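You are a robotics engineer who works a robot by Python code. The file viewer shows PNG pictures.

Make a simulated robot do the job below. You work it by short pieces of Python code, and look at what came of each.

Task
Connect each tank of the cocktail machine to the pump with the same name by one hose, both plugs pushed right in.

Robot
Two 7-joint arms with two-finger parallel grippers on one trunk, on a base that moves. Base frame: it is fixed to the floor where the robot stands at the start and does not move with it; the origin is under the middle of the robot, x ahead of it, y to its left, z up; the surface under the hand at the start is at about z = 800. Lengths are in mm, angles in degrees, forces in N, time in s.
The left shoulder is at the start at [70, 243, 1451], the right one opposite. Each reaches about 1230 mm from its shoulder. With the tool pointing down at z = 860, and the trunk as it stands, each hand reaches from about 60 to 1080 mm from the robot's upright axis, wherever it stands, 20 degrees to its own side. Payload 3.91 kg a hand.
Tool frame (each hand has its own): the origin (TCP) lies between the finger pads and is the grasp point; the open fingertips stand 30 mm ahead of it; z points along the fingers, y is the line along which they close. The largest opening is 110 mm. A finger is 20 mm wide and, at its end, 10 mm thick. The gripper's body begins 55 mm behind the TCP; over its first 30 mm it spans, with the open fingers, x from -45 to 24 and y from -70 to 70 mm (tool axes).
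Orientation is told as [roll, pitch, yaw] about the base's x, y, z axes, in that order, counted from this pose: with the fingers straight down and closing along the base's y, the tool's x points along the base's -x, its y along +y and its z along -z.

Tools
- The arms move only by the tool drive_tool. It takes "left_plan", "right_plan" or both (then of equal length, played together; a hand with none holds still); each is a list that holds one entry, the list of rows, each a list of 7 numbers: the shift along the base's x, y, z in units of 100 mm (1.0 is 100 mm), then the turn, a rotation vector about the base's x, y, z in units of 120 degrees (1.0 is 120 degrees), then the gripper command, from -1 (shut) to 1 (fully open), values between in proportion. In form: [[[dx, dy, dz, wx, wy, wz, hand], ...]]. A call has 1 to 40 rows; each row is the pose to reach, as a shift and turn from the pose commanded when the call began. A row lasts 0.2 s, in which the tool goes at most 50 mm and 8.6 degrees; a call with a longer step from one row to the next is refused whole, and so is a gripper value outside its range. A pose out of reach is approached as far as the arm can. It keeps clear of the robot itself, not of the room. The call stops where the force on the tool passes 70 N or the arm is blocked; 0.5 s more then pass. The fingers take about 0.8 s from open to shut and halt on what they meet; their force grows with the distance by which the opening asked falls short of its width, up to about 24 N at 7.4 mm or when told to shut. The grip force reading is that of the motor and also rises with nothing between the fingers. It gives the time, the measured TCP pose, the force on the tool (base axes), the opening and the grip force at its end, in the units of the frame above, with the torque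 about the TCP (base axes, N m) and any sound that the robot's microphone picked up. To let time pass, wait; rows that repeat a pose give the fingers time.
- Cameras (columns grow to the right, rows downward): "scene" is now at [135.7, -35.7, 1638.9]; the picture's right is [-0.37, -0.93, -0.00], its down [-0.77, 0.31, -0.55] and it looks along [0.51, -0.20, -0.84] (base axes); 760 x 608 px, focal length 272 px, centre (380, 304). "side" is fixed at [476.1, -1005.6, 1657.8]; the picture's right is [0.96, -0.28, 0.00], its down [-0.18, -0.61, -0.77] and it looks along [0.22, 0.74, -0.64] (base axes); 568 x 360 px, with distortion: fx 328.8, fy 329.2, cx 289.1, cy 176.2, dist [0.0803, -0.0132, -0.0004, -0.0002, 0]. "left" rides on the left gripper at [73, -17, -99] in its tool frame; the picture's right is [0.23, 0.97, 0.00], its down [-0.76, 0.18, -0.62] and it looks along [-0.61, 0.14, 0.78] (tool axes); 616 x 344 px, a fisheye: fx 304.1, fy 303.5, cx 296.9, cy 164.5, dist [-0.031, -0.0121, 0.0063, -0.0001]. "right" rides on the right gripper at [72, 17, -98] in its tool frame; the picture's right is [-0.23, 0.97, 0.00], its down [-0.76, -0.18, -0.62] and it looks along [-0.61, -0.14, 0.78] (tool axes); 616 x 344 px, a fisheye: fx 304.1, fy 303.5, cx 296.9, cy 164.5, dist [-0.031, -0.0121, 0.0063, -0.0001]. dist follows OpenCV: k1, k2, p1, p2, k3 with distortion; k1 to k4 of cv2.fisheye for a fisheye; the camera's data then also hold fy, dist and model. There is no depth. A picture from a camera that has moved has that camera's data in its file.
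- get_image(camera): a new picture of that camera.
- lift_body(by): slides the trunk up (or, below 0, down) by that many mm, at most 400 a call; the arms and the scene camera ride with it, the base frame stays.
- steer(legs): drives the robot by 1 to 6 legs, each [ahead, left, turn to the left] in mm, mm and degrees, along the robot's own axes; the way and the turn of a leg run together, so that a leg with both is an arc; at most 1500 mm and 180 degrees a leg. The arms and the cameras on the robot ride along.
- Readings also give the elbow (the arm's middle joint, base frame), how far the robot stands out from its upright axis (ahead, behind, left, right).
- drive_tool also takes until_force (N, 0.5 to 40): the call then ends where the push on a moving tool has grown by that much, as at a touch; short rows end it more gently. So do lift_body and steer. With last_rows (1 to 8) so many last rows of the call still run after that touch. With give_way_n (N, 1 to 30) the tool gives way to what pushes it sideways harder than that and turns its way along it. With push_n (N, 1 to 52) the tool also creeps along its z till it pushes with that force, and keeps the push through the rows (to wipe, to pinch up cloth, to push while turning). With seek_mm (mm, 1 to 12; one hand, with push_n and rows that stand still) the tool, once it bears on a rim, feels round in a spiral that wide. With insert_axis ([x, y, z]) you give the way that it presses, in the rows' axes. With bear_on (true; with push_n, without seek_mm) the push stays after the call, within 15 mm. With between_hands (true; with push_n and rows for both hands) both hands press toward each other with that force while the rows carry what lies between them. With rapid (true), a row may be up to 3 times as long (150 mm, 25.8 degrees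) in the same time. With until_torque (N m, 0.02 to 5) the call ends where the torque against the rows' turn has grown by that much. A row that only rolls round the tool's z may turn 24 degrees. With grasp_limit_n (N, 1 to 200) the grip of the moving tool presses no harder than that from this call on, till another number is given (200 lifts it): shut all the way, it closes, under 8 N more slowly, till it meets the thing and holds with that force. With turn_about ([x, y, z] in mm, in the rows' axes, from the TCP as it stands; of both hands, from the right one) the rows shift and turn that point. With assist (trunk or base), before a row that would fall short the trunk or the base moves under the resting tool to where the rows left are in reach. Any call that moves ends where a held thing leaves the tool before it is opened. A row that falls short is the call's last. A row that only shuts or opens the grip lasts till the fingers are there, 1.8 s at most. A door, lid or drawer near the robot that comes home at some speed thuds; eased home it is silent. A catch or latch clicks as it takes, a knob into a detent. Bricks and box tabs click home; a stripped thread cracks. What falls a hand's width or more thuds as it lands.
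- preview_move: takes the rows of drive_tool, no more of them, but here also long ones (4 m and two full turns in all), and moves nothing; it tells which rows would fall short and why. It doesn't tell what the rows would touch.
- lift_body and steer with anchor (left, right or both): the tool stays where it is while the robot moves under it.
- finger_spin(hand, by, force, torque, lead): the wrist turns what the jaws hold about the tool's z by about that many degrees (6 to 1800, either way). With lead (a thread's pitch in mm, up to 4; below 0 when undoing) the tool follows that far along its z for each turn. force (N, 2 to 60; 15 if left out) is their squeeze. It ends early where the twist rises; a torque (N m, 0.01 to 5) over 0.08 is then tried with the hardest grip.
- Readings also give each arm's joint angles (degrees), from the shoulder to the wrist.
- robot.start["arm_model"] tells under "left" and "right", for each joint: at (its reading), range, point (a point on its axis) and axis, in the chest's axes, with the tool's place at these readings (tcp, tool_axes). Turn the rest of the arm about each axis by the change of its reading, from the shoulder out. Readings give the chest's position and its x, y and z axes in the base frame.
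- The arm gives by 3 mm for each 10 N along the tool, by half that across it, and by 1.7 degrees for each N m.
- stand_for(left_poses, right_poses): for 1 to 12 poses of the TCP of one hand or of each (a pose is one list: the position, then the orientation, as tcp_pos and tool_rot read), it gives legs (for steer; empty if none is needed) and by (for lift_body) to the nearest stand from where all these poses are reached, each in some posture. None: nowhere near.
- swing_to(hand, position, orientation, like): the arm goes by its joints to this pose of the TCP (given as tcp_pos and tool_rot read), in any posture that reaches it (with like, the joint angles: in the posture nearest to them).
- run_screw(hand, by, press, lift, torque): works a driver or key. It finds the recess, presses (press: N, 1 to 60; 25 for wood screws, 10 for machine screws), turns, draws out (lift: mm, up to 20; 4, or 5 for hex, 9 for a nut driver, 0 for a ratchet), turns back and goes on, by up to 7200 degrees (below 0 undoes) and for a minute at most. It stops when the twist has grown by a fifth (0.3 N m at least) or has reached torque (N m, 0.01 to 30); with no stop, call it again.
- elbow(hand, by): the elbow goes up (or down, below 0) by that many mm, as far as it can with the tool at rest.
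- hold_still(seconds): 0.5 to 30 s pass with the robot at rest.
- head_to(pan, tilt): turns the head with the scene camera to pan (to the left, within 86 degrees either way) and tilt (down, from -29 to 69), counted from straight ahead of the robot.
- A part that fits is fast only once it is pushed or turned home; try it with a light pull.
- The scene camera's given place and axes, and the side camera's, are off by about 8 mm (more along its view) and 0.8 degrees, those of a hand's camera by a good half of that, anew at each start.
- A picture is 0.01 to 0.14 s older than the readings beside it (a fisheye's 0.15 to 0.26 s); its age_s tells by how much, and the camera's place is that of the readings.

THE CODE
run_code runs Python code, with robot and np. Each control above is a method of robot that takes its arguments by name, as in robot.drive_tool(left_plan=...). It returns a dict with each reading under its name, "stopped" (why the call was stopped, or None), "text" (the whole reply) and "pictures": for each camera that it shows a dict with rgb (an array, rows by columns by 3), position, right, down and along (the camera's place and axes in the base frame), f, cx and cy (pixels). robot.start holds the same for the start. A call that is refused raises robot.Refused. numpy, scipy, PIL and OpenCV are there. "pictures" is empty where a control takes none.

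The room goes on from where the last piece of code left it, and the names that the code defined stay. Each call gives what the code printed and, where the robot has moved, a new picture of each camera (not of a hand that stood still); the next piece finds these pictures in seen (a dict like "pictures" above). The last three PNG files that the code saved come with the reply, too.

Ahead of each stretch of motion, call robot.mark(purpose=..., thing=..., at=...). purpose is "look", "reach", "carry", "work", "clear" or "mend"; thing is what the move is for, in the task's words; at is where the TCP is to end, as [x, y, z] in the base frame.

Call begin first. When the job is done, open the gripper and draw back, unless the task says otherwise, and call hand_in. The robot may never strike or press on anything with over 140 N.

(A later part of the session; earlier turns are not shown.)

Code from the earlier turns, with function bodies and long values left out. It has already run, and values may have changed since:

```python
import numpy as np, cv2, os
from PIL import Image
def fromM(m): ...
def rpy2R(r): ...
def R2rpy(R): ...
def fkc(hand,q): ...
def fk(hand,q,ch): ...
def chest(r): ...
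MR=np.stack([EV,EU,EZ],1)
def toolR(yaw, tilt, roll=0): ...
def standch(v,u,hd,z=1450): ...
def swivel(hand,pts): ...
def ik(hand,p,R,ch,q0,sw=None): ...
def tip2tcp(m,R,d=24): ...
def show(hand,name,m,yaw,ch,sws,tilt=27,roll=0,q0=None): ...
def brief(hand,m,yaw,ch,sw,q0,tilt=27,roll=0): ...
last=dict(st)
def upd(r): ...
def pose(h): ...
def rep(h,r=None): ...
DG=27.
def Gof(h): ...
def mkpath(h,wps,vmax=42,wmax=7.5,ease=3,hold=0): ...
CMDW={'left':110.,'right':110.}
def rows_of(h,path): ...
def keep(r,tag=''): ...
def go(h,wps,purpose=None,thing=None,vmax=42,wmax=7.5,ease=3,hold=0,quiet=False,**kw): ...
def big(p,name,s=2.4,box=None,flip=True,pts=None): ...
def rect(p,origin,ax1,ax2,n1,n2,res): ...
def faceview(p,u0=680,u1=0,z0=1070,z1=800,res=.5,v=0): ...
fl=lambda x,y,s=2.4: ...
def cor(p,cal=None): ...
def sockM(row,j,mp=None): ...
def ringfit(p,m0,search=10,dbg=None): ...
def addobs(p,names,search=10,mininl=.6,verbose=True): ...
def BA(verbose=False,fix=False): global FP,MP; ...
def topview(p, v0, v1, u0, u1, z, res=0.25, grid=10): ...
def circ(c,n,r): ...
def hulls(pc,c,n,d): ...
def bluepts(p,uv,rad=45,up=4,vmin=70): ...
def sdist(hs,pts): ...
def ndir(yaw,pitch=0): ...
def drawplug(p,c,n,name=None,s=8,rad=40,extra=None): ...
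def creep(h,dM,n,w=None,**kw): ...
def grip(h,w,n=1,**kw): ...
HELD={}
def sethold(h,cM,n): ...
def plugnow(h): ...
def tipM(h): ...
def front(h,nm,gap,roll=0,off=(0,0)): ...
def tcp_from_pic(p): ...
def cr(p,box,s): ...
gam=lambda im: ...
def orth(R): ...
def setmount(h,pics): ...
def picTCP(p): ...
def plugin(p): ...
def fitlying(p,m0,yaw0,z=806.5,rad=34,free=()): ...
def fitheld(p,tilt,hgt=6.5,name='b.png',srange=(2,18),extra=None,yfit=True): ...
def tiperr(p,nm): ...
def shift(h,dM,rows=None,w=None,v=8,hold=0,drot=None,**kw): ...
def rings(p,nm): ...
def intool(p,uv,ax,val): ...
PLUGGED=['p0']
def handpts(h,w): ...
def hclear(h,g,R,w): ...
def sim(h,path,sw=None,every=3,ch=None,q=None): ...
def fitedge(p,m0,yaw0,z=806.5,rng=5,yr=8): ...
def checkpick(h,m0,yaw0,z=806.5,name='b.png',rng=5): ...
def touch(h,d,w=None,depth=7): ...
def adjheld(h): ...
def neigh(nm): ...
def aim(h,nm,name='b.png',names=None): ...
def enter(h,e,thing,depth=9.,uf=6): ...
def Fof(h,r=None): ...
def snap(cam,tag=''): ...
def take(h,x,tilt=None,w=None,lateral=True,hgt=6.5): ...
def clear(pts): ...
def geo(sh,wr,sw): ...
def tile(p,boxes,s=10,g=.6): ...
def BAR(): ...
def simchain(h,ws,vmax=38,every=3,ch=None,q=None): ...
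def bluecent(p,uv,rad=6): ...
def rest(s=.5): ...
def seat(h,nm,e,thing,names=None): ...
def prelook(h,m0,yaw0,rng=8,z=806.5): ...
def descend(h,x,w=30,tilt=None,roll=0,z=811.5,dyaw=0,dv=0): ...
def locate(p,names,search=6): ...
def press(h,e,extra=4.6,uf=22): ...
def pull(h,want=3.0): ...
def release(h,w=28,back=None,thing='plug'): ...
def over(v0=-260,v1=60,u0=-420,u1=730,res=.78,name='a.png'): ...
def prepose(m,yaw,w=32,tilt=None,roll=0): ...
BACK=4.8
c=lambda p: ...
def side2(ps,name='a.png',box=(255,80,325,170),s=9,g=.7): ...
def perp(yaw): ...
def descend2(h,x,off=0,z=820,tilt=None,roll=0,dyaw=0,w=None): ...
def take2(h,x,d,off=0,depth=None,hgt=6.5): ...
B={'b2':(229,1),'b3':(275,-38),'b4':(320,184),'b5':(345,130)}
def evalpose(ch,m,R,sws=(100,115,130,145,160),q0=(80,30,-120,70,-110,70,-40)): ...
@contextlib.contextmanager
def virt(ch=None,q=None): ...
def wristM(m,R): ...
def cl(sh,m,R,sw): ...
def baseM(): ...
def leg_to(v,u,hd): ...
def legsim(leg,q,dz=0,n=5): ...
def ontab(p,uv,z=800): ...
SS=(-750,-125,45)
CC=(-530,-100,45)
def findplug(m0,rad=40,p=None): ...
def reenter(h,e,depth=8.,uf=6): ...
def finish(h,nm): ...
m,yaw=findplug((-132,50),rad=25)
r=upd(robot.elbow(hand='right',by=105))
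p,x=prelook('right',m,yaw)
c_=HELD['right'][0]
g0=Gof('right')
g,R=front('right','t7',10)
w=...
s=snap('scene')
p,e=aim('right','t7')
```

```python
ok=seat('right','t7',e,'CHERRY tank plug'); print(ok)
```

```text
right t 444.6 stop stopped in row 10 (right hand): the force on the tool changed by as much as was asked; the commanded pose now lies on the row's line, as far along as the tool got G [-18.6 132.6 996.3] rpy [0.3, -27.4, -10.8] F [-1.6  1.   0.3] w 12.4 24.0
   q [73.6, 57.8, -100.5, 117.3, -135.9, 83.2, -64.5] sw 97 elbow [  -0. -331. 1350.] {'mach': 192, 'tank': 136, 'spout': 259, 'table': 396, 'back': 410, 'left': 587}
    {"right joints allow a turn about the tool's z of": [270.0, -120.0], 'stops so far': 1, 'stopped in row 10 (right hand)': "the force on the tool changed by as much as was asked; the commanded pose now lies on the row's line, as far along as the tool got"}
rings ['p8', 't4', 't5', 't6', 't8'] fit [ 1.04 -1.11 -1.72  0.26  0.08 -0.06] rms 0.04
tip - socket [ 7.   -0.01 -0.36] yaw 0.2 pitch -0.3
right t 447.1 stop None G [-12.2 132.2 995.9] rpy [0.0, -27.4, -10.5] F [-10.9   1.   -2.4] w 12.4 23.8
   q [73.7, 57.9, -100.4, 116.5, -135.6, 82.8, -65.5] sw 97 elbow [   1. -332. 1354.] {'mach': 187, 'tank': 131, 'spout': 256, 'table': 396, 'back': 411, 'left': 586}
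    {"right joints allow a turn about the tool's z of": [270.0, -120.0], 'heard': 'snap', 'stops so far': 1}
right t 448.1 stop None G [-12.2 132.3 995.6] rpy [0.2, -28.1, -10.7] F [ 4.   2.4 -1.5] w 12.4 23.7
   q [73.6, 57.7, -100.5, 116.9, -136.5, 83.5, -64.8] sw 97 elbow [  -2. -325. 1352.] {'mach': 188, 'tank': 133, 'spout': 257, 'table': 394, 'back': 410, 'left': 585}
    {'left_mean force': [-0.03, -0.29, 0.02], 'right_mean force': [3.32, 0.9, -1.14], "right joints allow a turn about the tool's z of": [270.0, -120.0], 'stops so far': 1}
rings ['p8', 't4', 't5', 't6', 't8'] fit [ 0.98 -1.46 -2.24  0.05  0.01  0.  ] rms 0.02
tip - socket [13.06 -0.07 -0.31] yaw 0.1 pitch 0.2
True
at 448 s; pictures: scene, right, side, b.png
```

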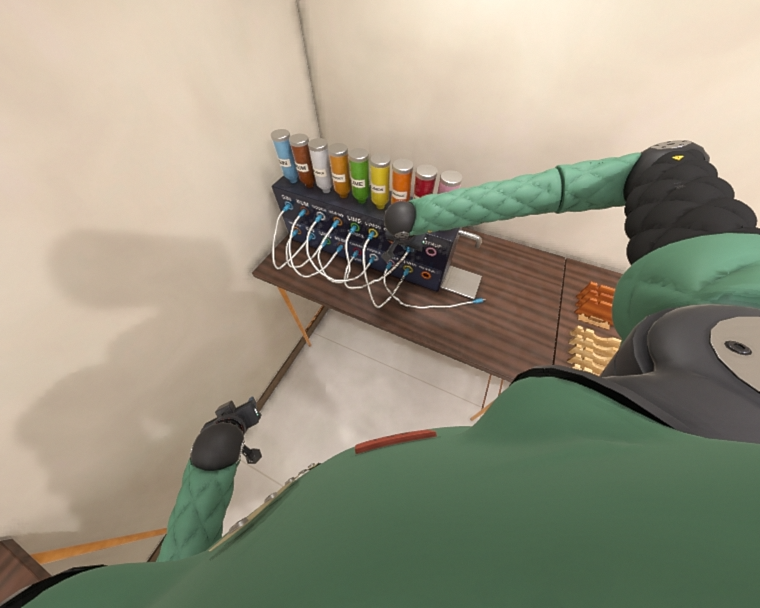

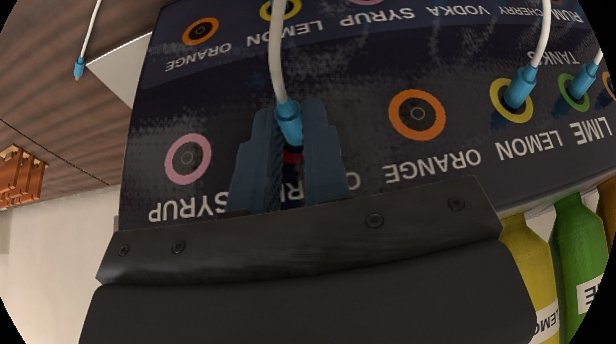

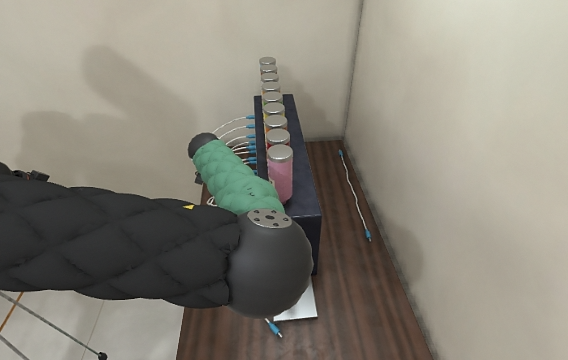

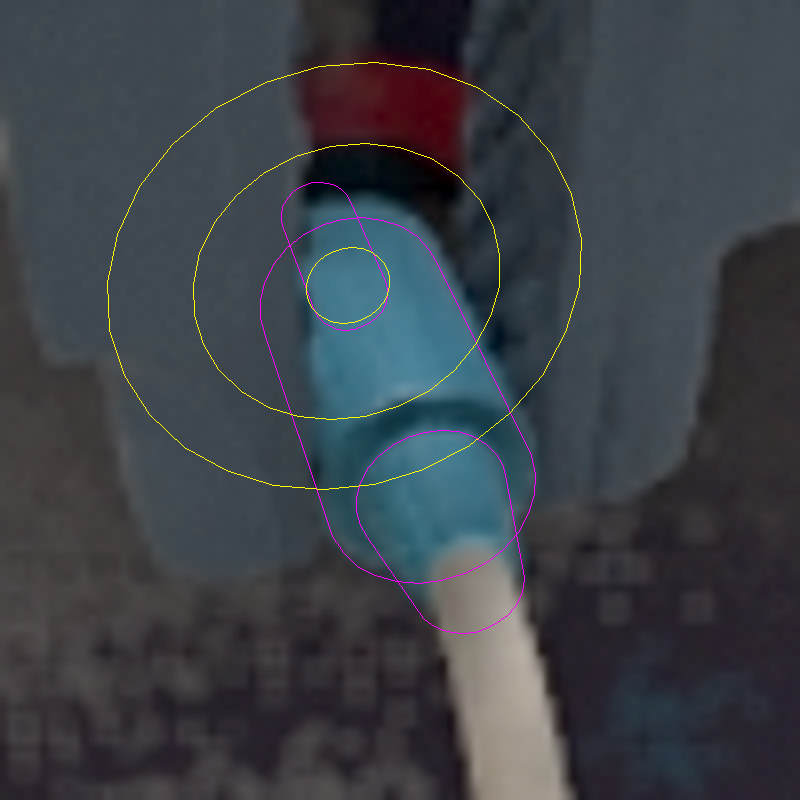

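```python
PLUGGED.append('t7'); g0=Gof('right'); CW=CMDW['right']; CMDW['right']=26; WALL=403
w1=[(g0+[-24,-4,38],None,None),(np.array([-85,0,1050]),toolR(-35,25),36),(np.array([-80,-170,1040]),toolR(-68,25),52),(np.array([-45,-295,1030]),toolR(-86,27),66)]
q1=sim('right',mkpath('right',w1,vmax=44),every=3); leg=leg_to(*CC); print(leg); legsim(leg,q1,n=3)
with virt(standch(*CC,1450),q1):
    CMDW['right']=66; print('at C',Gof('right'))
    w2=[(np.array([295,-140,950]),toolR(-85,27),66),(np.array([322,40,892]),toolR(-83,28),66),prepose([333,128],-83,w=66)]
    q2=sim('right',mkpath('right',w2,vmax=36),every=2)
with virt(standch(*CC,1450),q2):
    CMDW['right']=66; sim('right',mkpath('right',[(np.array([339,132,808]),toolR(-83,28),66)],vmax=20),every=2)
CMDW['right']=CW
```

```text
0 [-17, 134, 1004] [74, 58, -100, 118, -136, 84, -65] e0 sw 97 [-4, -328, 1355] arm m185 t127 sp254 tb396 b407 L581 hand m9 t37 pl4
3 [-68, 85, 1046] [75, 61, -98, 126, -130, 93, -52] e0 sw 95 [-7, -355, 1366] arm m247 t172 sp303 tb440 b410 L610 hand m55 pl54
6 [-85, 5, 1050] [72, 67, -96, 130, -124, 98, -34] e0 sw 95 [-21, -410, 1371] arm m251 t186 sp308 tb447 b424 L659 hand 
9 [-83, -99, 1045] [70, 77, -96, 133, -119, 98, -20] e0 sw 99 [-56, -498, 1391] arm m232 t180 sp288 tb442 b459 L739 hand 
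12 [-70, -223, 1036] [68, 90, -97, 132, -116, 94, -11] e0 sw 105 [-121, -596, 1430] arm m239 t207 sp256 tb432 b495 L847 hand 
15 [-45, -295, 1030] [67, 96, -98, 128, -114, 91, -11] e0 sw 109 [-158, -636, 1452] arm m263 t243 sp246 tb423 b455 L912 hand 
[166.090325325131, -136.34007227141072, -1.0]
-744 -123  r G[-42, -292, 1039] el[-149, -632, 1455] m267 t240 tb433 L909  l G[-633, 366, 889] el[-1179, 86, 1001] m717 t749 tb562 L455 z80
-672 -115  r G[29, -288, 1039] el[-81, -627, 1455] m258 t221 tb433 L905 sp61 l G[-559, 373, 889] el[-1106, 96, 1001] m644 t676 tb499 L447 z80
-601 -107  r G[99, -285, 1039] el[-13, -623, 1455] m256 t217 tb433 L902 sp61 l G[-484, 380, 889] el[-1034, 106, 1001] m570 t602 tb438 L440 z80
-530 -100  r G[169, -282, 1039] el[55, -619, 1455] m254 t222 tb433 L899 sp87 l G[-410, 387, 889] el[-962, 116, 1001] m497 t529 tb381 L433 z80
at C [ 169.  -281.5 1042.1]
0 [174, -278, 1039] [67, 96, -98, 127, -114, 91, -11] e0 sw 109 [59, -615, 1456] arm m251 t221 sp229 tb433 b235 L895 hand 
2 [213, -250, 1015] [67, 90, -98, 121, -113, 90, -12] e0 sw 108 [91, -582, 1437] arm m219 t210 sp215 tb409 b197 L867 hand 
4 [257, -208, 986] [67, 84, -98, 114, -112, 89, -14] e0 sw 107 [128, -535, 1413] arm m186 t203 sp212 tb379 b153 L825 hand 
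6 [289, -156, 958] [67, 77, -98, 106, -112, 89, -14] e0 sw 106 [159, -482, 1388] arm m163 t199 sp219 tb351 b122 L773 hand b56
8 [305, -96, 932] [67, 69, -98, 100, -111, 89, -14] e0 sw 105 [183, -423, 1362] arm m151 t194 sp220 tb325 b107 L712 hand b42
10 [315, -32, 912] [67, 62, -98, 94, -111, 90, -14] e0 sw 103 [199, -362, 1339] arm m150 t187 sp219 tb304 b100 L647 hand b33
12 [321, 32, 894] [67, 55, -98, 88, -110, 90, -14] e0 sw 102 [208, -299, 1317] arm m148 t178 sp219 tb286 b94 L581 hand b28
14 [326, 97, 877] [66, 48, -97, 80, -109, 91, -14] e0 sw 100 [208, -234, 1297] arm m144 t166 sp218 tb269 b89 L516 hand b24
16 [329, 150, 865] [66, 42, -97, 73, -109, 91, -15] e0 sw 99 [202, -181, 1282] arm m139 t151 sp215 tb257 b86 L464 hand z57 b22
17 [329, 157, 864] [66, 41, -97, 72, -109, 91, -16] e0 sw 99 [201, -174, 1281] arm m138 t149 sp215 tb255 b86 L457 hand z56 b22
0 [330, 155, 860] [66, 41, -97, 72, -109, 91, -16] e0 sw 99 [201, -174, 1279] arm m137 t149 sp213 tb252 b85 L459 hand z53 b21
2 [334, 144, 836] [65, 41, -97, 70, -109, 89, -17] e0 sw 100 [197, -175, 1269] arm m130 t149 sp202 tb227 b81 L470 hand z28 b17
4 [338, 133, 811] [63, 41, -98, 68, -110, 87, -17] e0 sw 101 [193, -175, 1258] arm m122 t150 sp192 tb203 b77 L481 hand z3 b12
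5 [339, 132, 808] [63, 41, -98, 68, -110, 86, -18] e0 sw 101 [192, -175, 1256] arm m121 t150 sp190 tb200 b76 L482 hand z0 b12
at 448 s; pictures: none, as the robot has not moved
```

```python
release('right',26,thing='CHERRY tank plug'); g0=Gof('right'); w1[0]=(g0+[-24,-4,38],None,None)
robot.mark(purpose='reach',thing='hose for ORANGE (pump plug)',at=fromM([337,144,832]).round(1).tolist())
go('right',w1,vmax=44)
r=upd(robot.steer(legs=[[leg[0],leg[1],0]])); print(r['stopped'],baseM()); rep('right',r)
assert r['stopped'] is None and abs(baseM()[0]-CC[0])<15 and abs(baseM()[1]-CC[1])<15
qq=sim('right',mkpath('right',w2,vmax=36),every=6); assert min(list(clear(fk('right',qq,chest(last))[2]).values())[:2])>100
go('right',w2,vmax=34)
rest(); p=snap('right','pre'); Image.fromarray(topview(p,270,450,30,210,803,res=.25)).save('c.png')
x=fitedge(p,B['b5'],-90,z=806.5,rng=8); drawplug(p,fromM([x[0],x[1],806.5]),ndir(x[2]),'b.png',s=7,rad=60)
```

```text
right t 448.9 stop None G [-11.3 132.5 994.8] rpy [0.2, -28.1, -10.7] F [-0.2 -0.6  0.1] w 25.8 0.1
   q [73.5, 57.7, -100.4, 116.7, -136.4, 83.3, -64.9] sw 97 elbow [   1. -329. 1352.] {'mach': 187, 'tank': 131, 'spout': 256, 'table': 395, 'back': 409, 'left': 586}
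right t 452.5 stop None G [ -48.7 -294.4 1028.7] rpy [-0.1, -27.1, -96.1] F [-0.7  0.3 -1.1] w 65.9 0.1
   q [62.4, 95.9, -93.5, 128.5, -113.5, 91.2, -10.0] sw 109 elbow [-147. -630. 1455.] {'mach': 273, 'tank': 252, 'spout': 259, 'table': 430, 'back': 468, 'left': 916}
    {"right joints allow a turn about the tool's z of": [180.0, -160.0], 'stops so far': 1}
None (np.float64(-536.1650320708591), np.float64(-101.24217690495779), np.float64(45.9))
right t 454.6 stop None G [ 171.6 -272.7 1027.9] rpy [-0.2, -27.3, -96.2] F [0.  0.3 0. ] w 65.9 0.0
   q [62.4, 95.8, -93.5, 128.4, -113.5, 91.2, -10.2] sw 109 elbow [  67. -608. 1450.] {'mach': 245, 'tank': 214, 'spout': 219, 'table': 427, 'back': 250, 'left': 893}
    {'stops so far': 1}
0 [177, -269, 1025] [62, 95, -93, 127, -113, 91, -11] e0 sw 109 [67, -610, 1446] arm m234 t212 sp214 tb418 b232 L885 hand 
6 [296, -137, 949] [63, 76, -93, 106, -112, 91, -14] e0 sw 104 [160, -475, 1366] arm m157 t198 sp220 tb342 b116 L754 hand b50
12 [324, 61, 886] [64, 53, -92, 86, -112, 94, -14] e0 sw 98 [202, -284, 1290] arm m144 t172 sp213 tb278 b92 L553 hand b26
16 [329, 157, 864] [65, 43, -92, 74, -111, 94, -15] e0 sw 95 [195, -188, 1263] arm m134 t148 sp206 tb255 b86 L457 hand z56 b22
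right t 458.5 stop None G [326.5 156.4 865. ] rpy [-0.2, -27.9, -92.9] F [-0.5  0.8 -0.2] w 65.9 0.2
   q [64.7, 43.5, -91.8, 75.2, -111.3, 93.7, -15.2] sw 95 elbow [ 200. -192. 1264.] {'mach': 131, 'tank': 142, 'spout': 206, 'table': 266, 'back': 99, 'left': 461}
    {"right joints allow a turn about the tool's z of": [190.0, -160.0], 'stops so far': 1}
plug [358.9 132.  -92. ] score 1.75
at 459 s; pictures: scene, right, left, side, c.png, b.png
```

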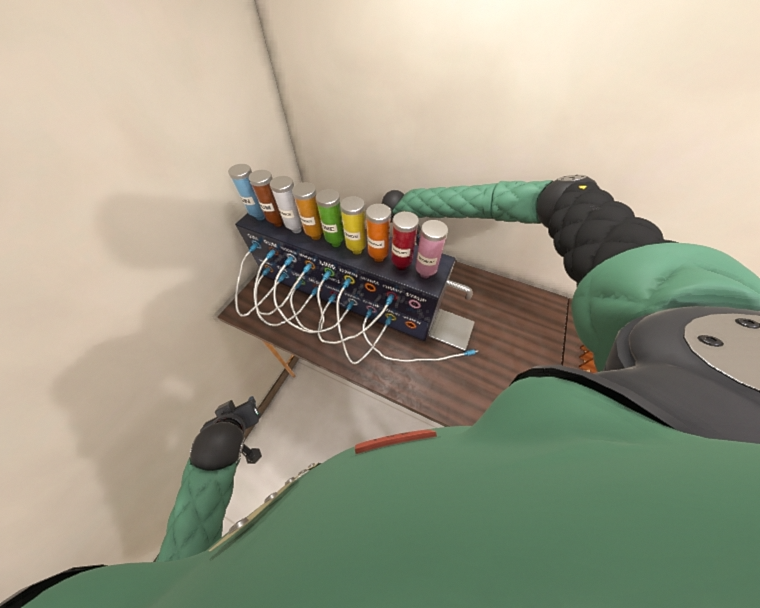

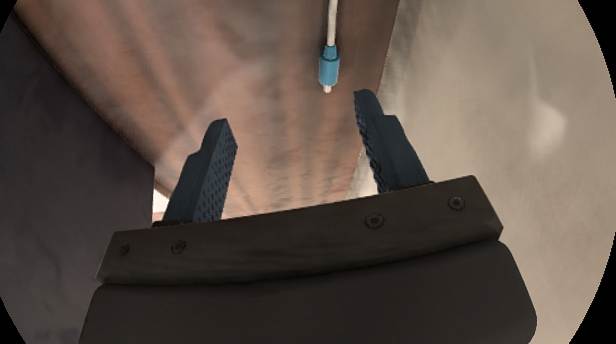

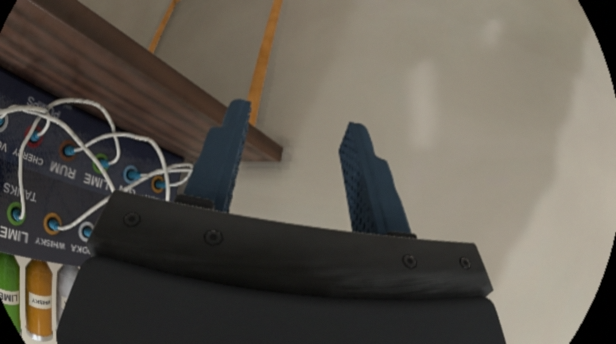

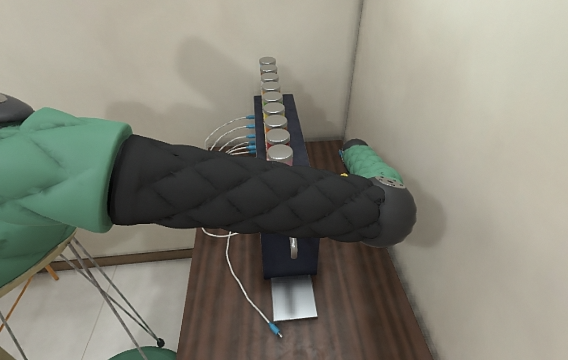

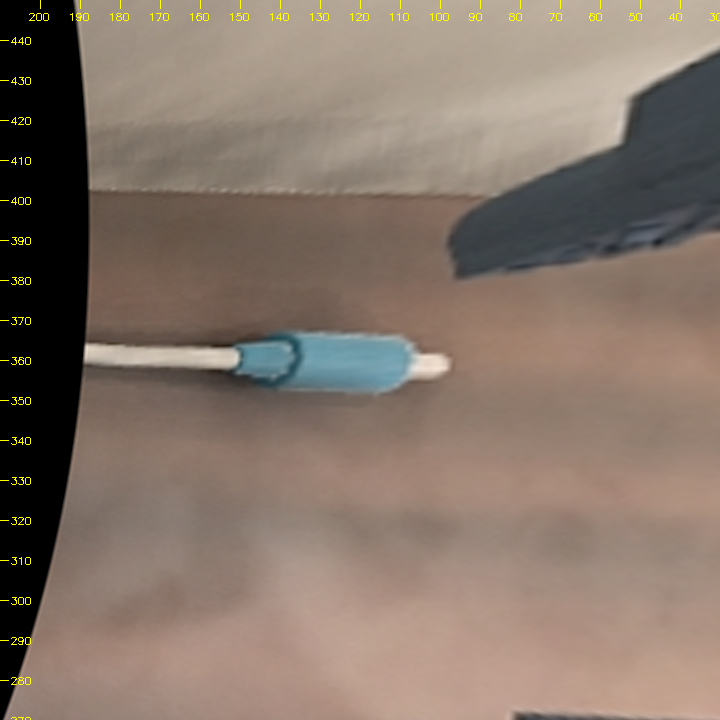

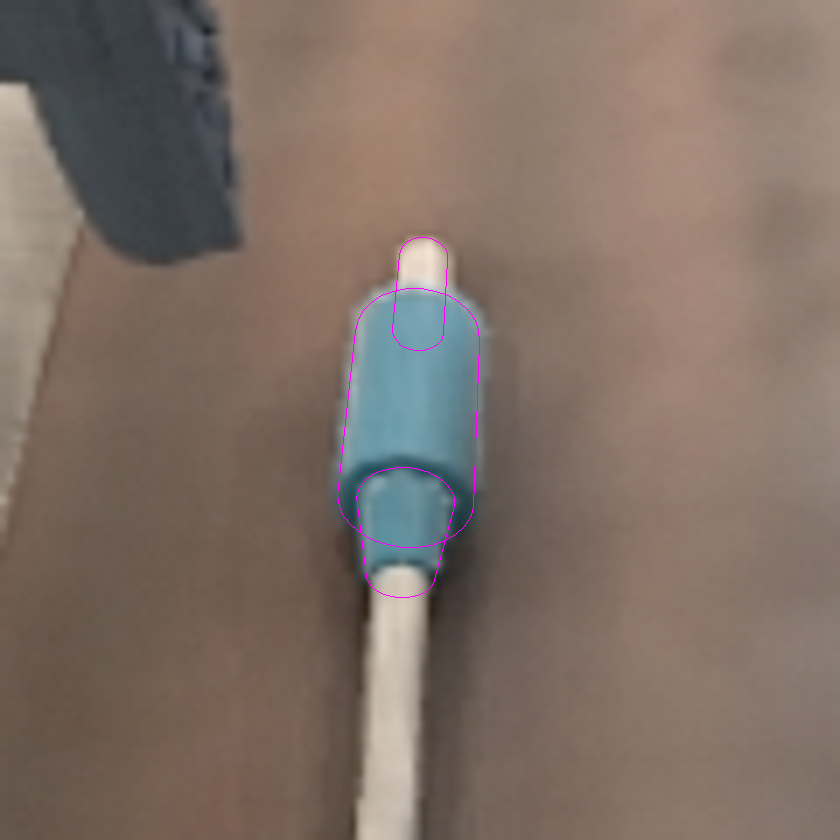

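```python
xx=np.array([x[0],x[1],-85.]); n=ndir(xx[2])@MR; tg=np.array([xx[0],xx[1],815])-n*(BACK+.8)+perp(xx[2])*(-21.5)
r=go('right',[(tg-n*5+[0,0,18],toolR(-85,28),None),(tg,toolR(-85,28),None)],vmax=8,ease=2,until_force=6)
rest(); p,x,d=checkpick('right',x[:2],x[2],name='a.png'); print('lateral',d@perp(-85),'along',d@n)
```

```text
right t 462.5 stop None G [334.2 132.8 814.6] rpy [0.4, -27.9, -95.4] F [-0.5 -0.3  0.5] w 65.9 0.1
   q [61.7, 43.0, -92.3, 71.4, -112.3, 89.8, -14.8] sw 97 elbow [ 190. -194. 1246.] {'mach': 114, 'tank': 144, 'spout': 183, 'table': 217, 'back': 89, 'left': 484}
    {"right joints allow a turn about the tool's z of": [190.0, -160.0], 'stops so far': 1}
plug [357.5 130.6 -92.5] score 1.38
needed shift [21.8 -2.8  0. ] along 1.9 yaw diff -7.0 G [335.8 135.  814.9]
lateral 21.5197953941128 along 4.696309158514153
at 463 s; pictures: scene, right, side, a.png
```

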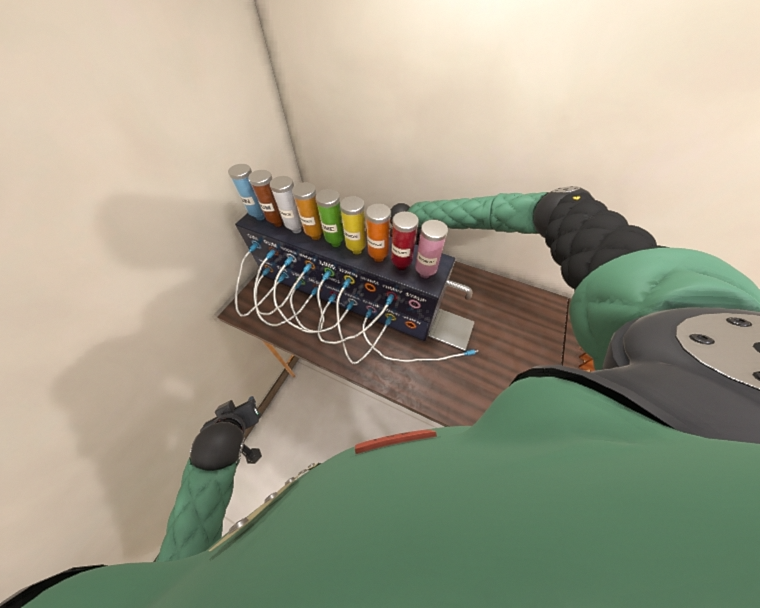

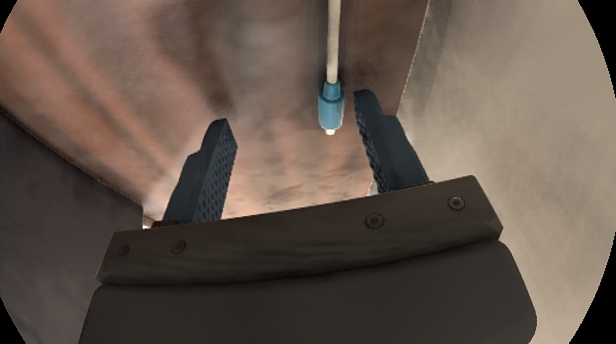

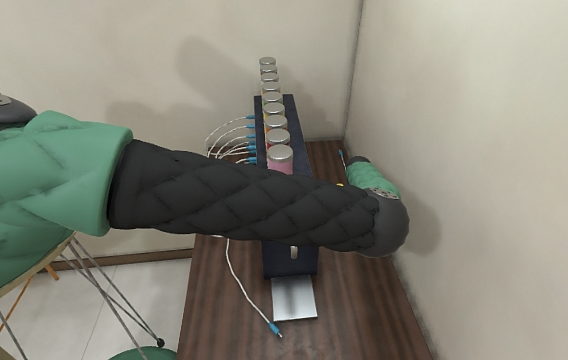

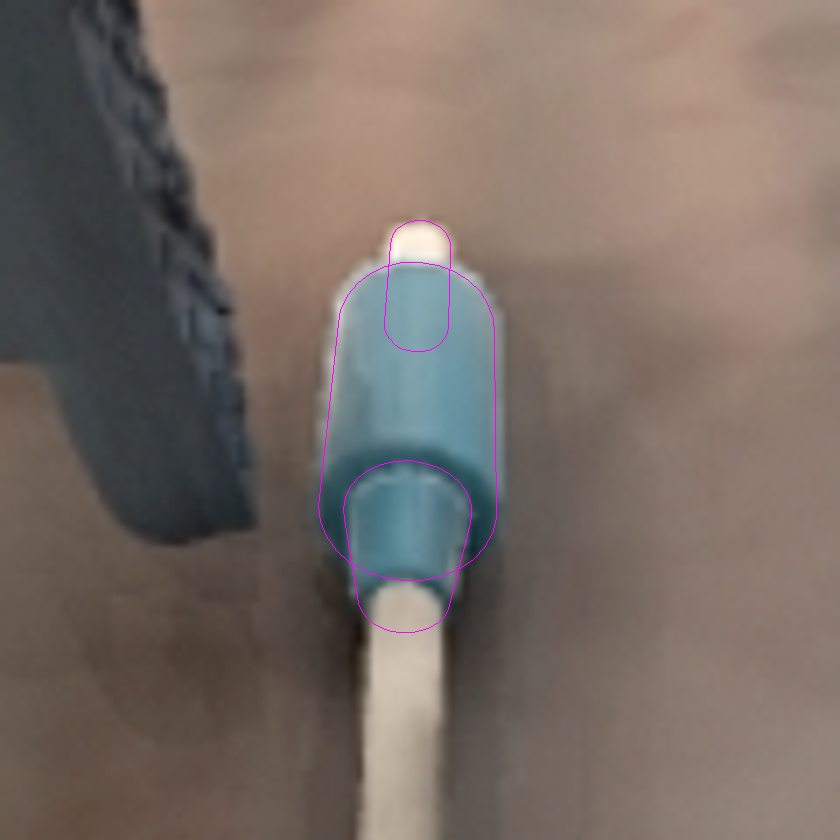

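```python
touch('right',np.zeros(3),depth=10)
assert Gof('right')[2]<810
r=upd(robot.drive_tool(right_plan=[[[0,0,0,0,0,0,w_/55-1] for w_ in (55,45,35,26,18,0)]])); CMDW['right']=0; rep('right',r)
rest(); q=snap('right','held'); R=q['tcp'][1]; tl=np.degrees(np.arccos(-R[2,2])); fitheld(q,tl,6.5); adjheld('right'); print(last['right_grip_width'],last['right_grasp_force'])
```

```text
right t 465.7 stop stopped in row 11 (right hand): the force on the tool changed by as much as was asked; the commanded pose now lies on the row's line, as far along as the tool got G [334.1 132.2 808.2] rpy [0.4, -28.0, -95.3] F [-1.1  1.   0.9] w 65.9 0.1
   q [61.3, 42.6, -92.3, 70.6, -112.4, 89.4, -15.0] sw 97 elbow [ 190. -190. 1242.] {'mach': 111, 'tank': 143, 'spout': 180, 'table': 210, 'back': 89, 'left': 484}
right t 468.3 stop None G [334.9 133.  807.8] rpy [0.1, -28.1, -95.2] F [ 0.  -0.2 -0.6] w 12.7 21.6
   q [61.3, 42.5, -92.3, 70.2, -112.2, 89.6, -15.3] sw 97 elbow [ 191. -188. 1240.] {'mach': 112, 'tank': 144, 'spout': 180, 'table': 209, 'back': 87, 'left': 484}
    {'left_mean force': [-0.02, 0.15, 0.14], 'right_mean force': [0.01, 0.03, 0.02], "right joints allow a turn about the tool's z of": [190.0, -150.0], 'stops so far': 1}
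held s 12.75 dy -1.0 score 9.79 [-4.3 -1.  30.3]
12.7 22.7
at 469 s; pictures: scene, right, side, b.png
```

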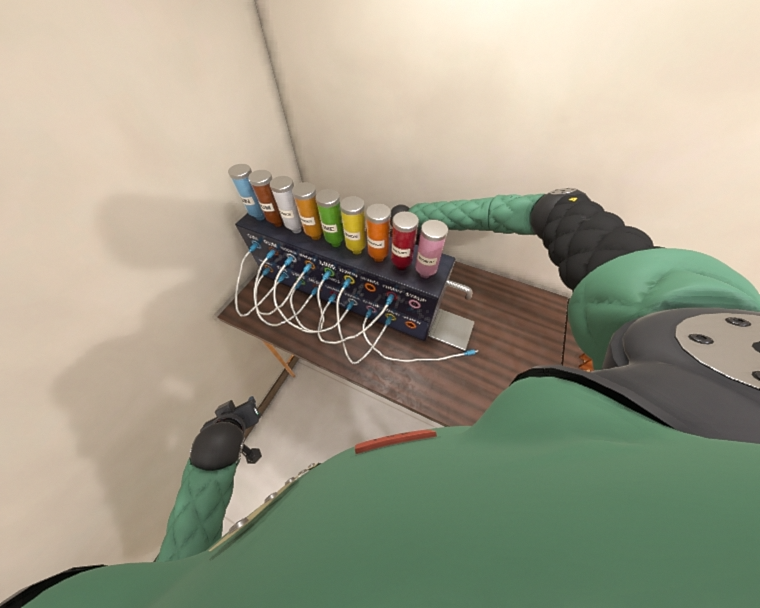

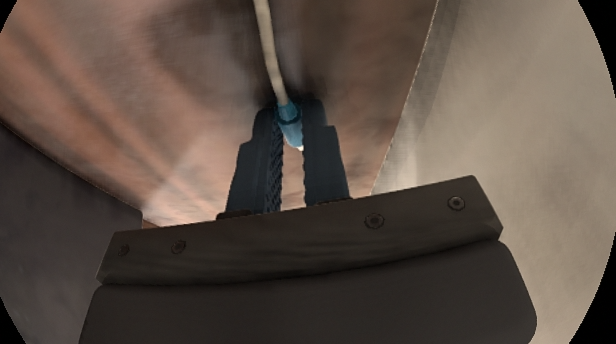

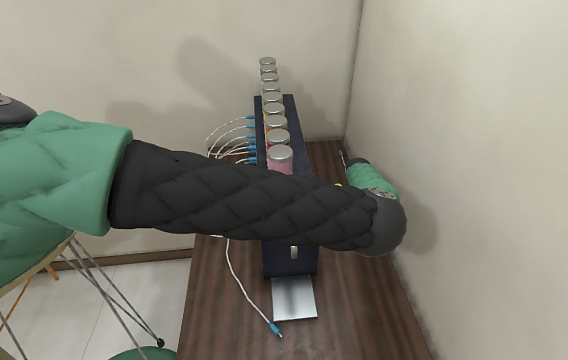

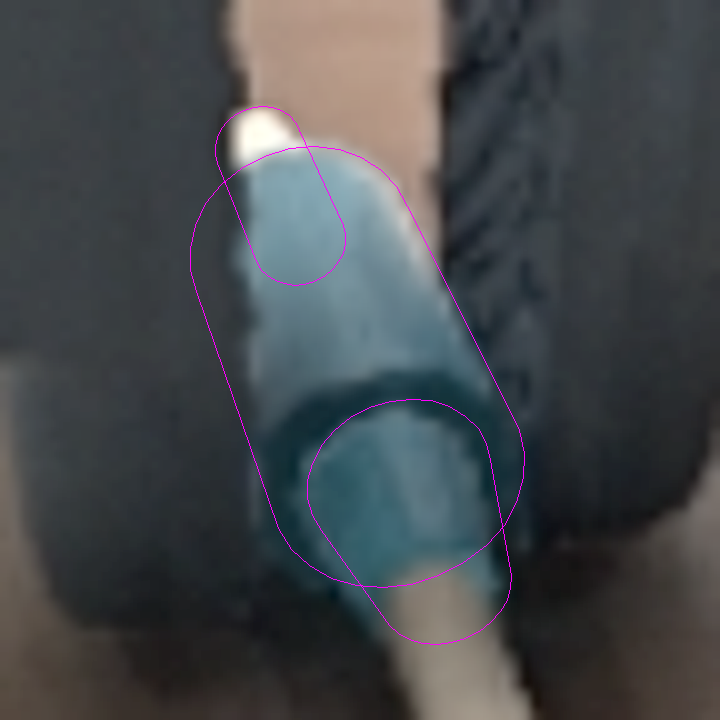

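```python
g0=Gof('right')
wA=[(g0+[-7,-22,40],None,None),(np.array([308,-25,925]),toolR(-86,27),None),(np.array([285,-200,1040]),toolR(-87,24),None),(np.array([250,-365,1130]),toolR(-88,20),None),(np.array([185,-415,1155]),toolR(-88,18),None)]
qA=sim('right',mkpath('right',wA,vmax=36),every=3); leg=leg_to(*SS); print(leg); legsim(leg,qA,n=1)
g,R=front('right','p8',10,roll=8)
wB=[(np.array([-112,-410,1145]),toolR(-68,17),None),(np.array([-105,-270,1090]),toolR(-25,17),None),(np.array([-85,-100,975]),toolR(15,20),None),(np.array([-68,15,895]),toolR(18,25,5),None),(g+[-16,-8,3],R,None),(g,R,None)]
with virt(standch(*SS,1450),qA):
    print('at S',Gof('right')); qB=sim('right',mkpath('right',wB,vmax=30),every=2)
with virt(standch(*SS,1450),qB):
    for yw in (-30,-60):
        print(yw); sim('right',mkpath('right',[(np.array([-70,-100,940]),toolR(yw/2,27),30),prepose([55,-310],yw),(np.array([52,-308,808]),toolR(yw,28),30)]),every=4)
```

```text
0 [336, 132, 815] [62, 43, -92, 71, -112, 90, -15] e0 sw 97 [188, -193, 1245] arm m118 t151 sp186 tb206 b76 L481 hand z7 b14
3 [322, 70, 879] [64, 53, -92, 85, -111, 94, -12] e0 sw 98 [200, -274, 1286] arm m142 t170 sp211 tb271 b90 L543 hand b27
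6 [308, -25, 925] [64, 64, -91, 97, -110, 93, -12] e0 sw 100 [190, -376, 1328] arm m153 t183 sp222 tb318 b102 L642 hand b39
9 [297, -114, 983] [65, 76, -90, 107, -109, 93, -14] e0 sw 102 [160, -470, 1376] arm m180 t196 sp243 tb379 b112 L735 hand b49
12 [285, -202, 1041] [66, 88, -89, 114, -108, 93, -18] e0 sw 103 [108, -556, 1423] arm m246 t230 sp277 tb440 b123 L829 hand b59
15 [271, -294, 1093] [68, 100, -88, 119, -106, 91, -25] e0 sw 105 [35, -631, 1469] arm m335 t302 sp334 tb494 b136 L928 hand 
18 [237, -382, 1139] [69, 112, -87, 123, -103, 88, -33] e0 sw 106 [-59, -692, 1509] arm m428 t383 sp403 tb543 b169 L935 hand 
21 [185, -415, 1155] [69, 120, -88, 129, -103, 86, -35] e0 sw 107 [-124, -718, 1531] arm m462 t410 sp425 tb561 b220 L935 hand 
[-166.7000170147352, 135.54757118321515, -0.8999999999999986]
-536 -101  r G[179, -416, 1167] el[-124, -717, 1534] m471 t414 tb573 L932  l G[-424, 387, 890] el[-971, 109, 999] m509 t541 tb390 L434 z81
-750 -125  r G[-39, -451, 1167] el[-347, -747, 1534] m499 t447 tb573 L960  l G[-630, 362, 890] el[-1181, 92, 999] m717 t749 tb562 L458 z81
at S [ -39.1 -450.7 1171. ]
0 [-44, -449, 1170] [69, 121, -88, 130, -103, 85, -35] e0 sw 107 [-349, -748, 1539] arm m501 t448 sp464 tb576 b451 L960 hand 
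2 [-86, -434, 1159] [68, 123, -91, 136, -107, 82, -39] e0 sw 109 [-366, -752, 1547] arm m492 t445 sp463 tb566 b502 L960 hand 
4 [-112, -402, 1141] [67, 122, -93, 141, -113, 79, -45] e0 sw 110 [-357, -749, 1549] arm m473 t432 sp453 tb549 b542 L960 hand 
6 [-110, -360, 1125] [66, 117, -93, 143, -118, 76, -52] e0 sw 111 [-318, -736, 1538] arm m443 t404 sp429 tb532 b554 L960 hand 
8 [-108, -310, 1107] [65, 111, -94, 144, -123, 75, -59] e0 sw 110 [-271, -715, 1521] arm m408 t371 sp402 tb514 b562 L960 hand 
10 [-104, -257, 1083] [63, 105, -94, 143, -127, 73, -66] e0 sw 110 [-220, -686, 1497] arm m370 t337 sp371 tb490 b566 L949 hand 
12 [-99, -208, 1053] [62, 98, -95, 141, -133, 70, -74] e0 sw 109 [-176, -654, 1471] arm m330 t307 sp339 tb459 b567 L916 hand 
14 [-93, -159, 1018] [60, 92, -97, 138, -138, 68, -81] e0 sw 109 [-138, -618, 1442] arm m288 t279 sp305 tb424 b541 L883 hand 
16 [-87, -112, 983] [59, 85, -98, 135, -142, 66, -84] e0 sw 107 [-104, -576, 1409] arm m245 t251 sp273 tb388 b507 L845 hand 
18 [-81, -64, 949] [58, 79, -98, 130, -145, 66, -82] e0 sw 106 [-77, -530, 1376] arm m205 t225 sp249 tb352 b480 L804 hand 
20 [-74, -17, 915] [57, 73, -98, 126, -149, 63, -79] e0 sw 104 [-59, -488, 1344] arm m174 t205 sp231 tb314 b462 L768 hand 
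22 [-65, 28, 889] [55, 67, -97, 121, -154, 64, -72] e0 sw 102 [-48, -446, 1311] arm m160 t194 sp218 tb282 b451 L729 hand m53
24 [-56, 51, 880] [53, 62, -95, 118, -155, 72, -58] e0 sw 98 [-44, -412, 1284] arm m156 t190 sp214 tb269 b447 L690 hand m47 pl52
26 [-38, 63, 875] [54, 61, -94, 116, -154, 71, -59] e0 sw 98 [-42, -403, 1282] arm m138 t171 sp199 tb264 b445 L678 hand m29 t57 pl34
-30
0 [-41, 56, 880] [54, 62, -94, 116, -153, 72, -59] e0 sw 98 [-42, -407, 1285] arm m142 t174 sp203 tb269 b445 L682 hand m32 pl36
4 [-70, -79, 939] [54, 74, -94, 128, -147, 82, -54] e0 sw 103 [-65, -500, 1344] arm m194 t220 sp250 tb332 b468 L773 hand 
8 [-21, -232, 910] [50, 86, -97, 125, -148, 72, -48] e0 sw 117 [-113, -587, 1404] arm m225 t263 sp213 tb302 b514 L902 hand 
12 [49, -307, 816] [46, 84, -100, 109, -149, 59, -47] e0 sw 127 [-109, -577, 1385] arm m260 t296 sp196 tb207 b442 L959 hand z8
13 [52, -308, 808] [46, 83, -100, 108, -149, 58, -47] e0 sw 127 [-107, -574, 1381] arm m260 t296 sp195 tb200 b439 L959 hand z0
-60
0 [-41, 56, 880] [54, 62, -94, 116, -153, 72, -58] e0 sw 98 [-42, -406, 1284] arm m142 t174 sp203 tb269 b445 L681 hand m32 pl36
4 [-70, -78, 939] [53, 72, -92, 127, -142, 88, -43] e0 sw 100 [-60, -484, 1332] arm m182 t205 sp243 tb332 b463 L751 hand 
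8 [-8, -222, 909] [50, 82, -92, 119, -134, 81, -31] e0 sw 111 [-94, -556, 1379] arm m165 t201 sp158 tb301 b472 L856 hand 
12 [51, -306, 816] [45, 80, -95, 105, -134, 69, -30] e0 sw 121 [-96, -555, 1364] arm m218 t250 sp143 tb207 b403 L933 hand z8
13 [52, -308, 808] [45, 80, -95, 104, -134, 69, -30] e0 sw 122 [-95, -553, 1360] arm m220 t252 sp145 tb200 b402 L935 hand z0
at 469 s; pictures: none, as the robot has not moved
```

```python
g,R=front('right','p8',10,roll=6)
robot.mark(purpose='carry',thing='hose for ORANGE (pump plug)',at=(fromM(g)-R[:,2]*DG).round(1).tolist())
go('right',wA,vmax=34)
r=upd(robot.steer(legs=[[leg[0],leg[1],0]])); print(r['stopped'],baseM()); rep('right',r)
s=over(-260,420,-620,630,res=1.0)
```

```text
right t 474.5 stop None G [ 182.5 -416.1 1155. ] rpy [0.1, -17.8, -97.9] F [-0.6 -0.4 -0.8] w 12.7 22.6
   q [68.4, 119.9, -87.8, 129.7, -103.0, 85.0, -33.7] sw 107 elbow [-117. -717. 1531.] {'mach': 472, 'tank': 416, 'spout': 432, 'table': 569, 'back': 235, 'left': 942}
    {"right joints allow a turn about the tool's z of": [210.0, -140.0], 'stops so far': 1}
None (np.float64(-745.7589796012622), np.float64(-123.06938833066461), np.float64(45.9))
right t 476.8 stop None G [ -32.5 -436.6 1157.6] rpy [0.2, -17.8, -97.8] F [ 0.5 -0.   0. ] w 12.7 22.2
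   q [68.4, 119.9, -87.8, 129.8, -103.0, 85.0, -33.7] sw 107 elbow [-329. -740. 1533.] {'mach': 489, 'tank': 437, 'spout': 452, 'table': 568, 'back': 450, 'left': 964}
    {'stops so far': 1}
at 477 s; pictures: scene, right, left, side, a.png
```

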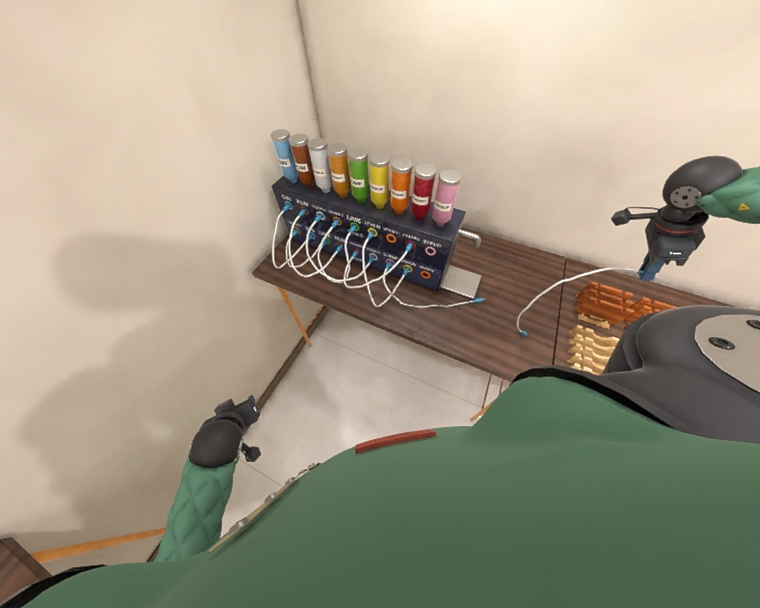

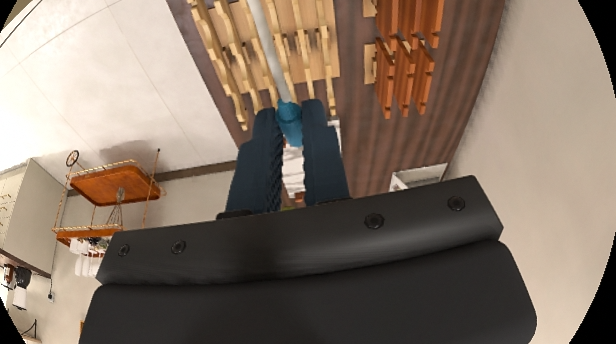

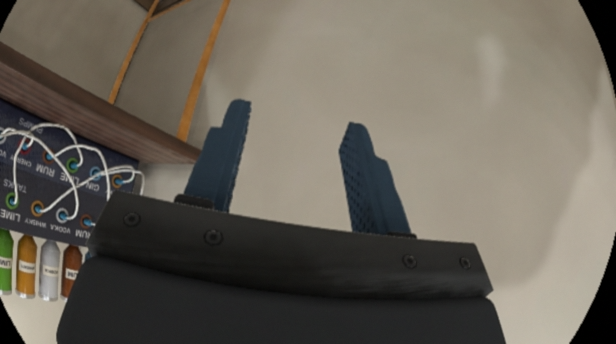

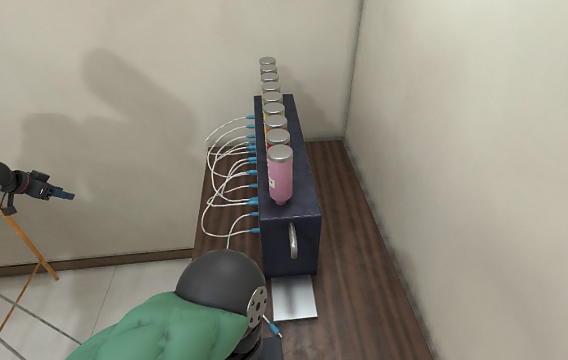

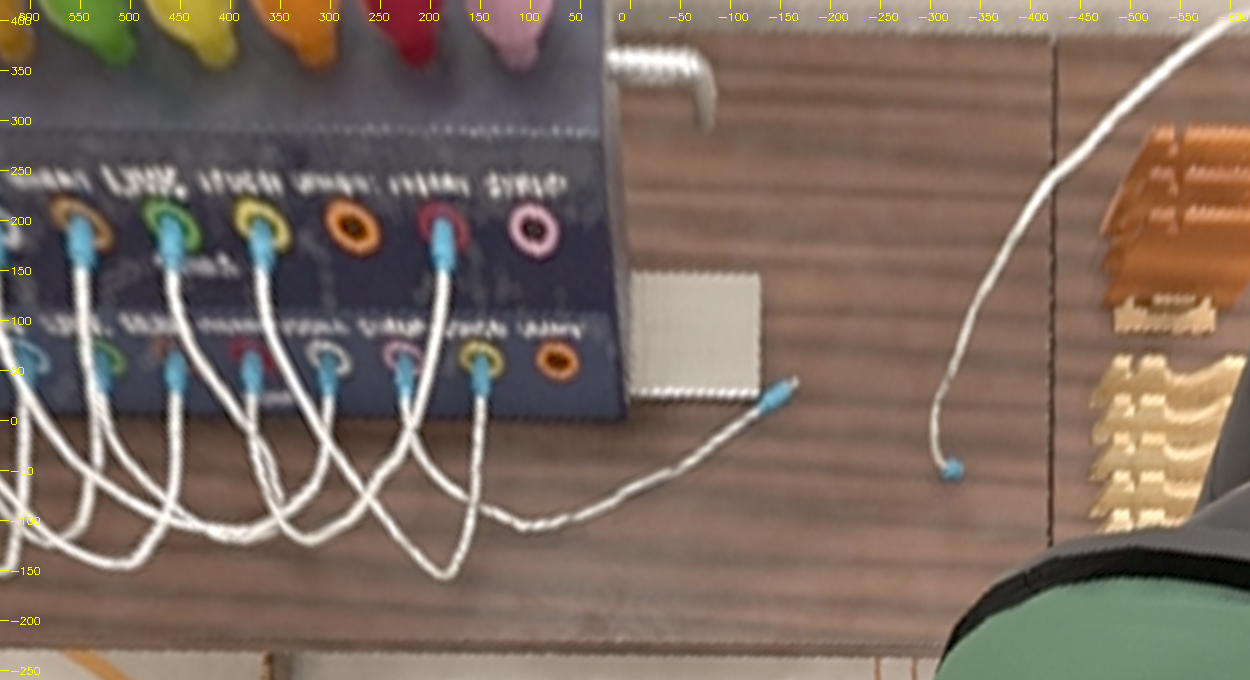

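```python
s=over(-260,420,-620,230,res=1.0)
```

```text
at 478 s; pictures: a.png
```

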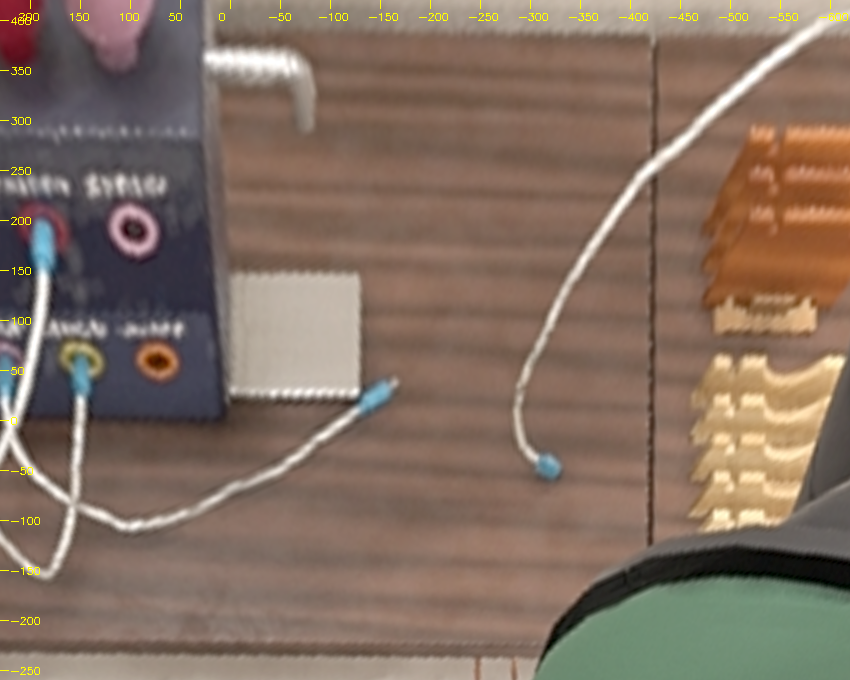

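```python
wB=[(np.array([-32,-325,1140]),toolR(-55,18),None),(np.array([-42,-195,1072]),toolR(-12,18),None),(np.array([-68,-75,970]),toolR(18,20),None),(np.array([-66,15,895]),toolR(18,25,4),None),(g+[-16,-8,3],R,None),(g,R,None)]
sim('right',mkpath('right',wB,vmax=30),every=3)
go('right',wB,vmax=30)
rest(.8); s=over(); p,e=aim('right','p8')
```

```text
0 [-32, -431, 1157] [68, 119, -88, 130, -103, 85, -34] e0 sw 107 [-331, -743, 1530] arm m478 t425 sp441 tb564 b440 L964 hand 
3 [-32, -366, 1149] [67, 114, -86, 134, -108, 85, -43] e0 sw 106 [-288, -726, 1518] arm m431 t371 sp405 tb556 b461 L964 hand 
6 [-33, -297, 1131] [66, 108, -86, 136, -114, 82, -55] e0 sw 105 [-239, -700, 1500] arm m383 t322 sp371 tb537 b482 L964 hand 
9 [-38, -235, 1098] [64, 102, -88, 137, -121, 77, -67] e0 sw 105 [-195, -670, 1479] arm m337 t284 sp336 tb504 b502 L922 hand 
12 [-48, -166, 1051] [61, 95, -90, 136, -129, 72, -79] e0 sw 106 [-146, -628, 1448] arm m284 t247 sp295 tb457 b518 L878 hand 
15 [-65, -102, 994] [58, 86, -93, 134, -137, 67, -88] e0 sw 106 [-105, -578, 1406] arm m232 t228 sp260 tb398 b508 L837 hand 
18 [-68, -37, 936] [56, 77, -94, 128, -144, 66, -84] e0 sw 104 [-69, -513, 1354] arm m179 t202 sp231 tb338 b472 L781 hand 
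21 [-64, 28, 889] [53, 68, -94, 122, -153, 67, -73] e0 sw 100 [-50, -450, 1300] arm m160 t194 sp218 tb283 b453 L724 hand m53
24 [-43, 61, 876] [52, 62, -91, 117, -153, 75, -61] e0 sw 96 [-44, -406, 1269] arm m142 t175 sp203 tb266 b447 L673 hand m34 pl38
25 [-38, 63, 875] [52, 62, -91, 117, -152, 74, -61] e0 sw 96 [-44, -404, 1269] arm m137 t170 sp199 tb265 b447 L671 hand m29 t57 pl34
right t 483.8 stop None G [-35.8  62.7 873.8] rpy [6.9, -28.1, -13.7] F [-0.1 -0.4  0.5] w 12.7 22.7
   q [51.6, 62.6, -90.4, 117.1, -153.3, 74.4, -61.1] sw 96 elbow [ -38. -405. 1268.] {'mach': 144, 'tank': 176, 'spout': 205, 'table': 270, 'back': 447, 'left': 676}
    {"right joints allow a turn about the tool's z of": [260.0, -140.0], 'stops so far': 1}
rings ['p5', 'p6', 'p7'] fit [ 0.95 -1.96 -2.12  0.11  0.   -0.07] rms 0.05
tip - socket [-7.11 -0.51 -2.02] yaw 0.3 pitch 0.0
at 485 s; pictures: scene, right, side, a.png, b.png
```

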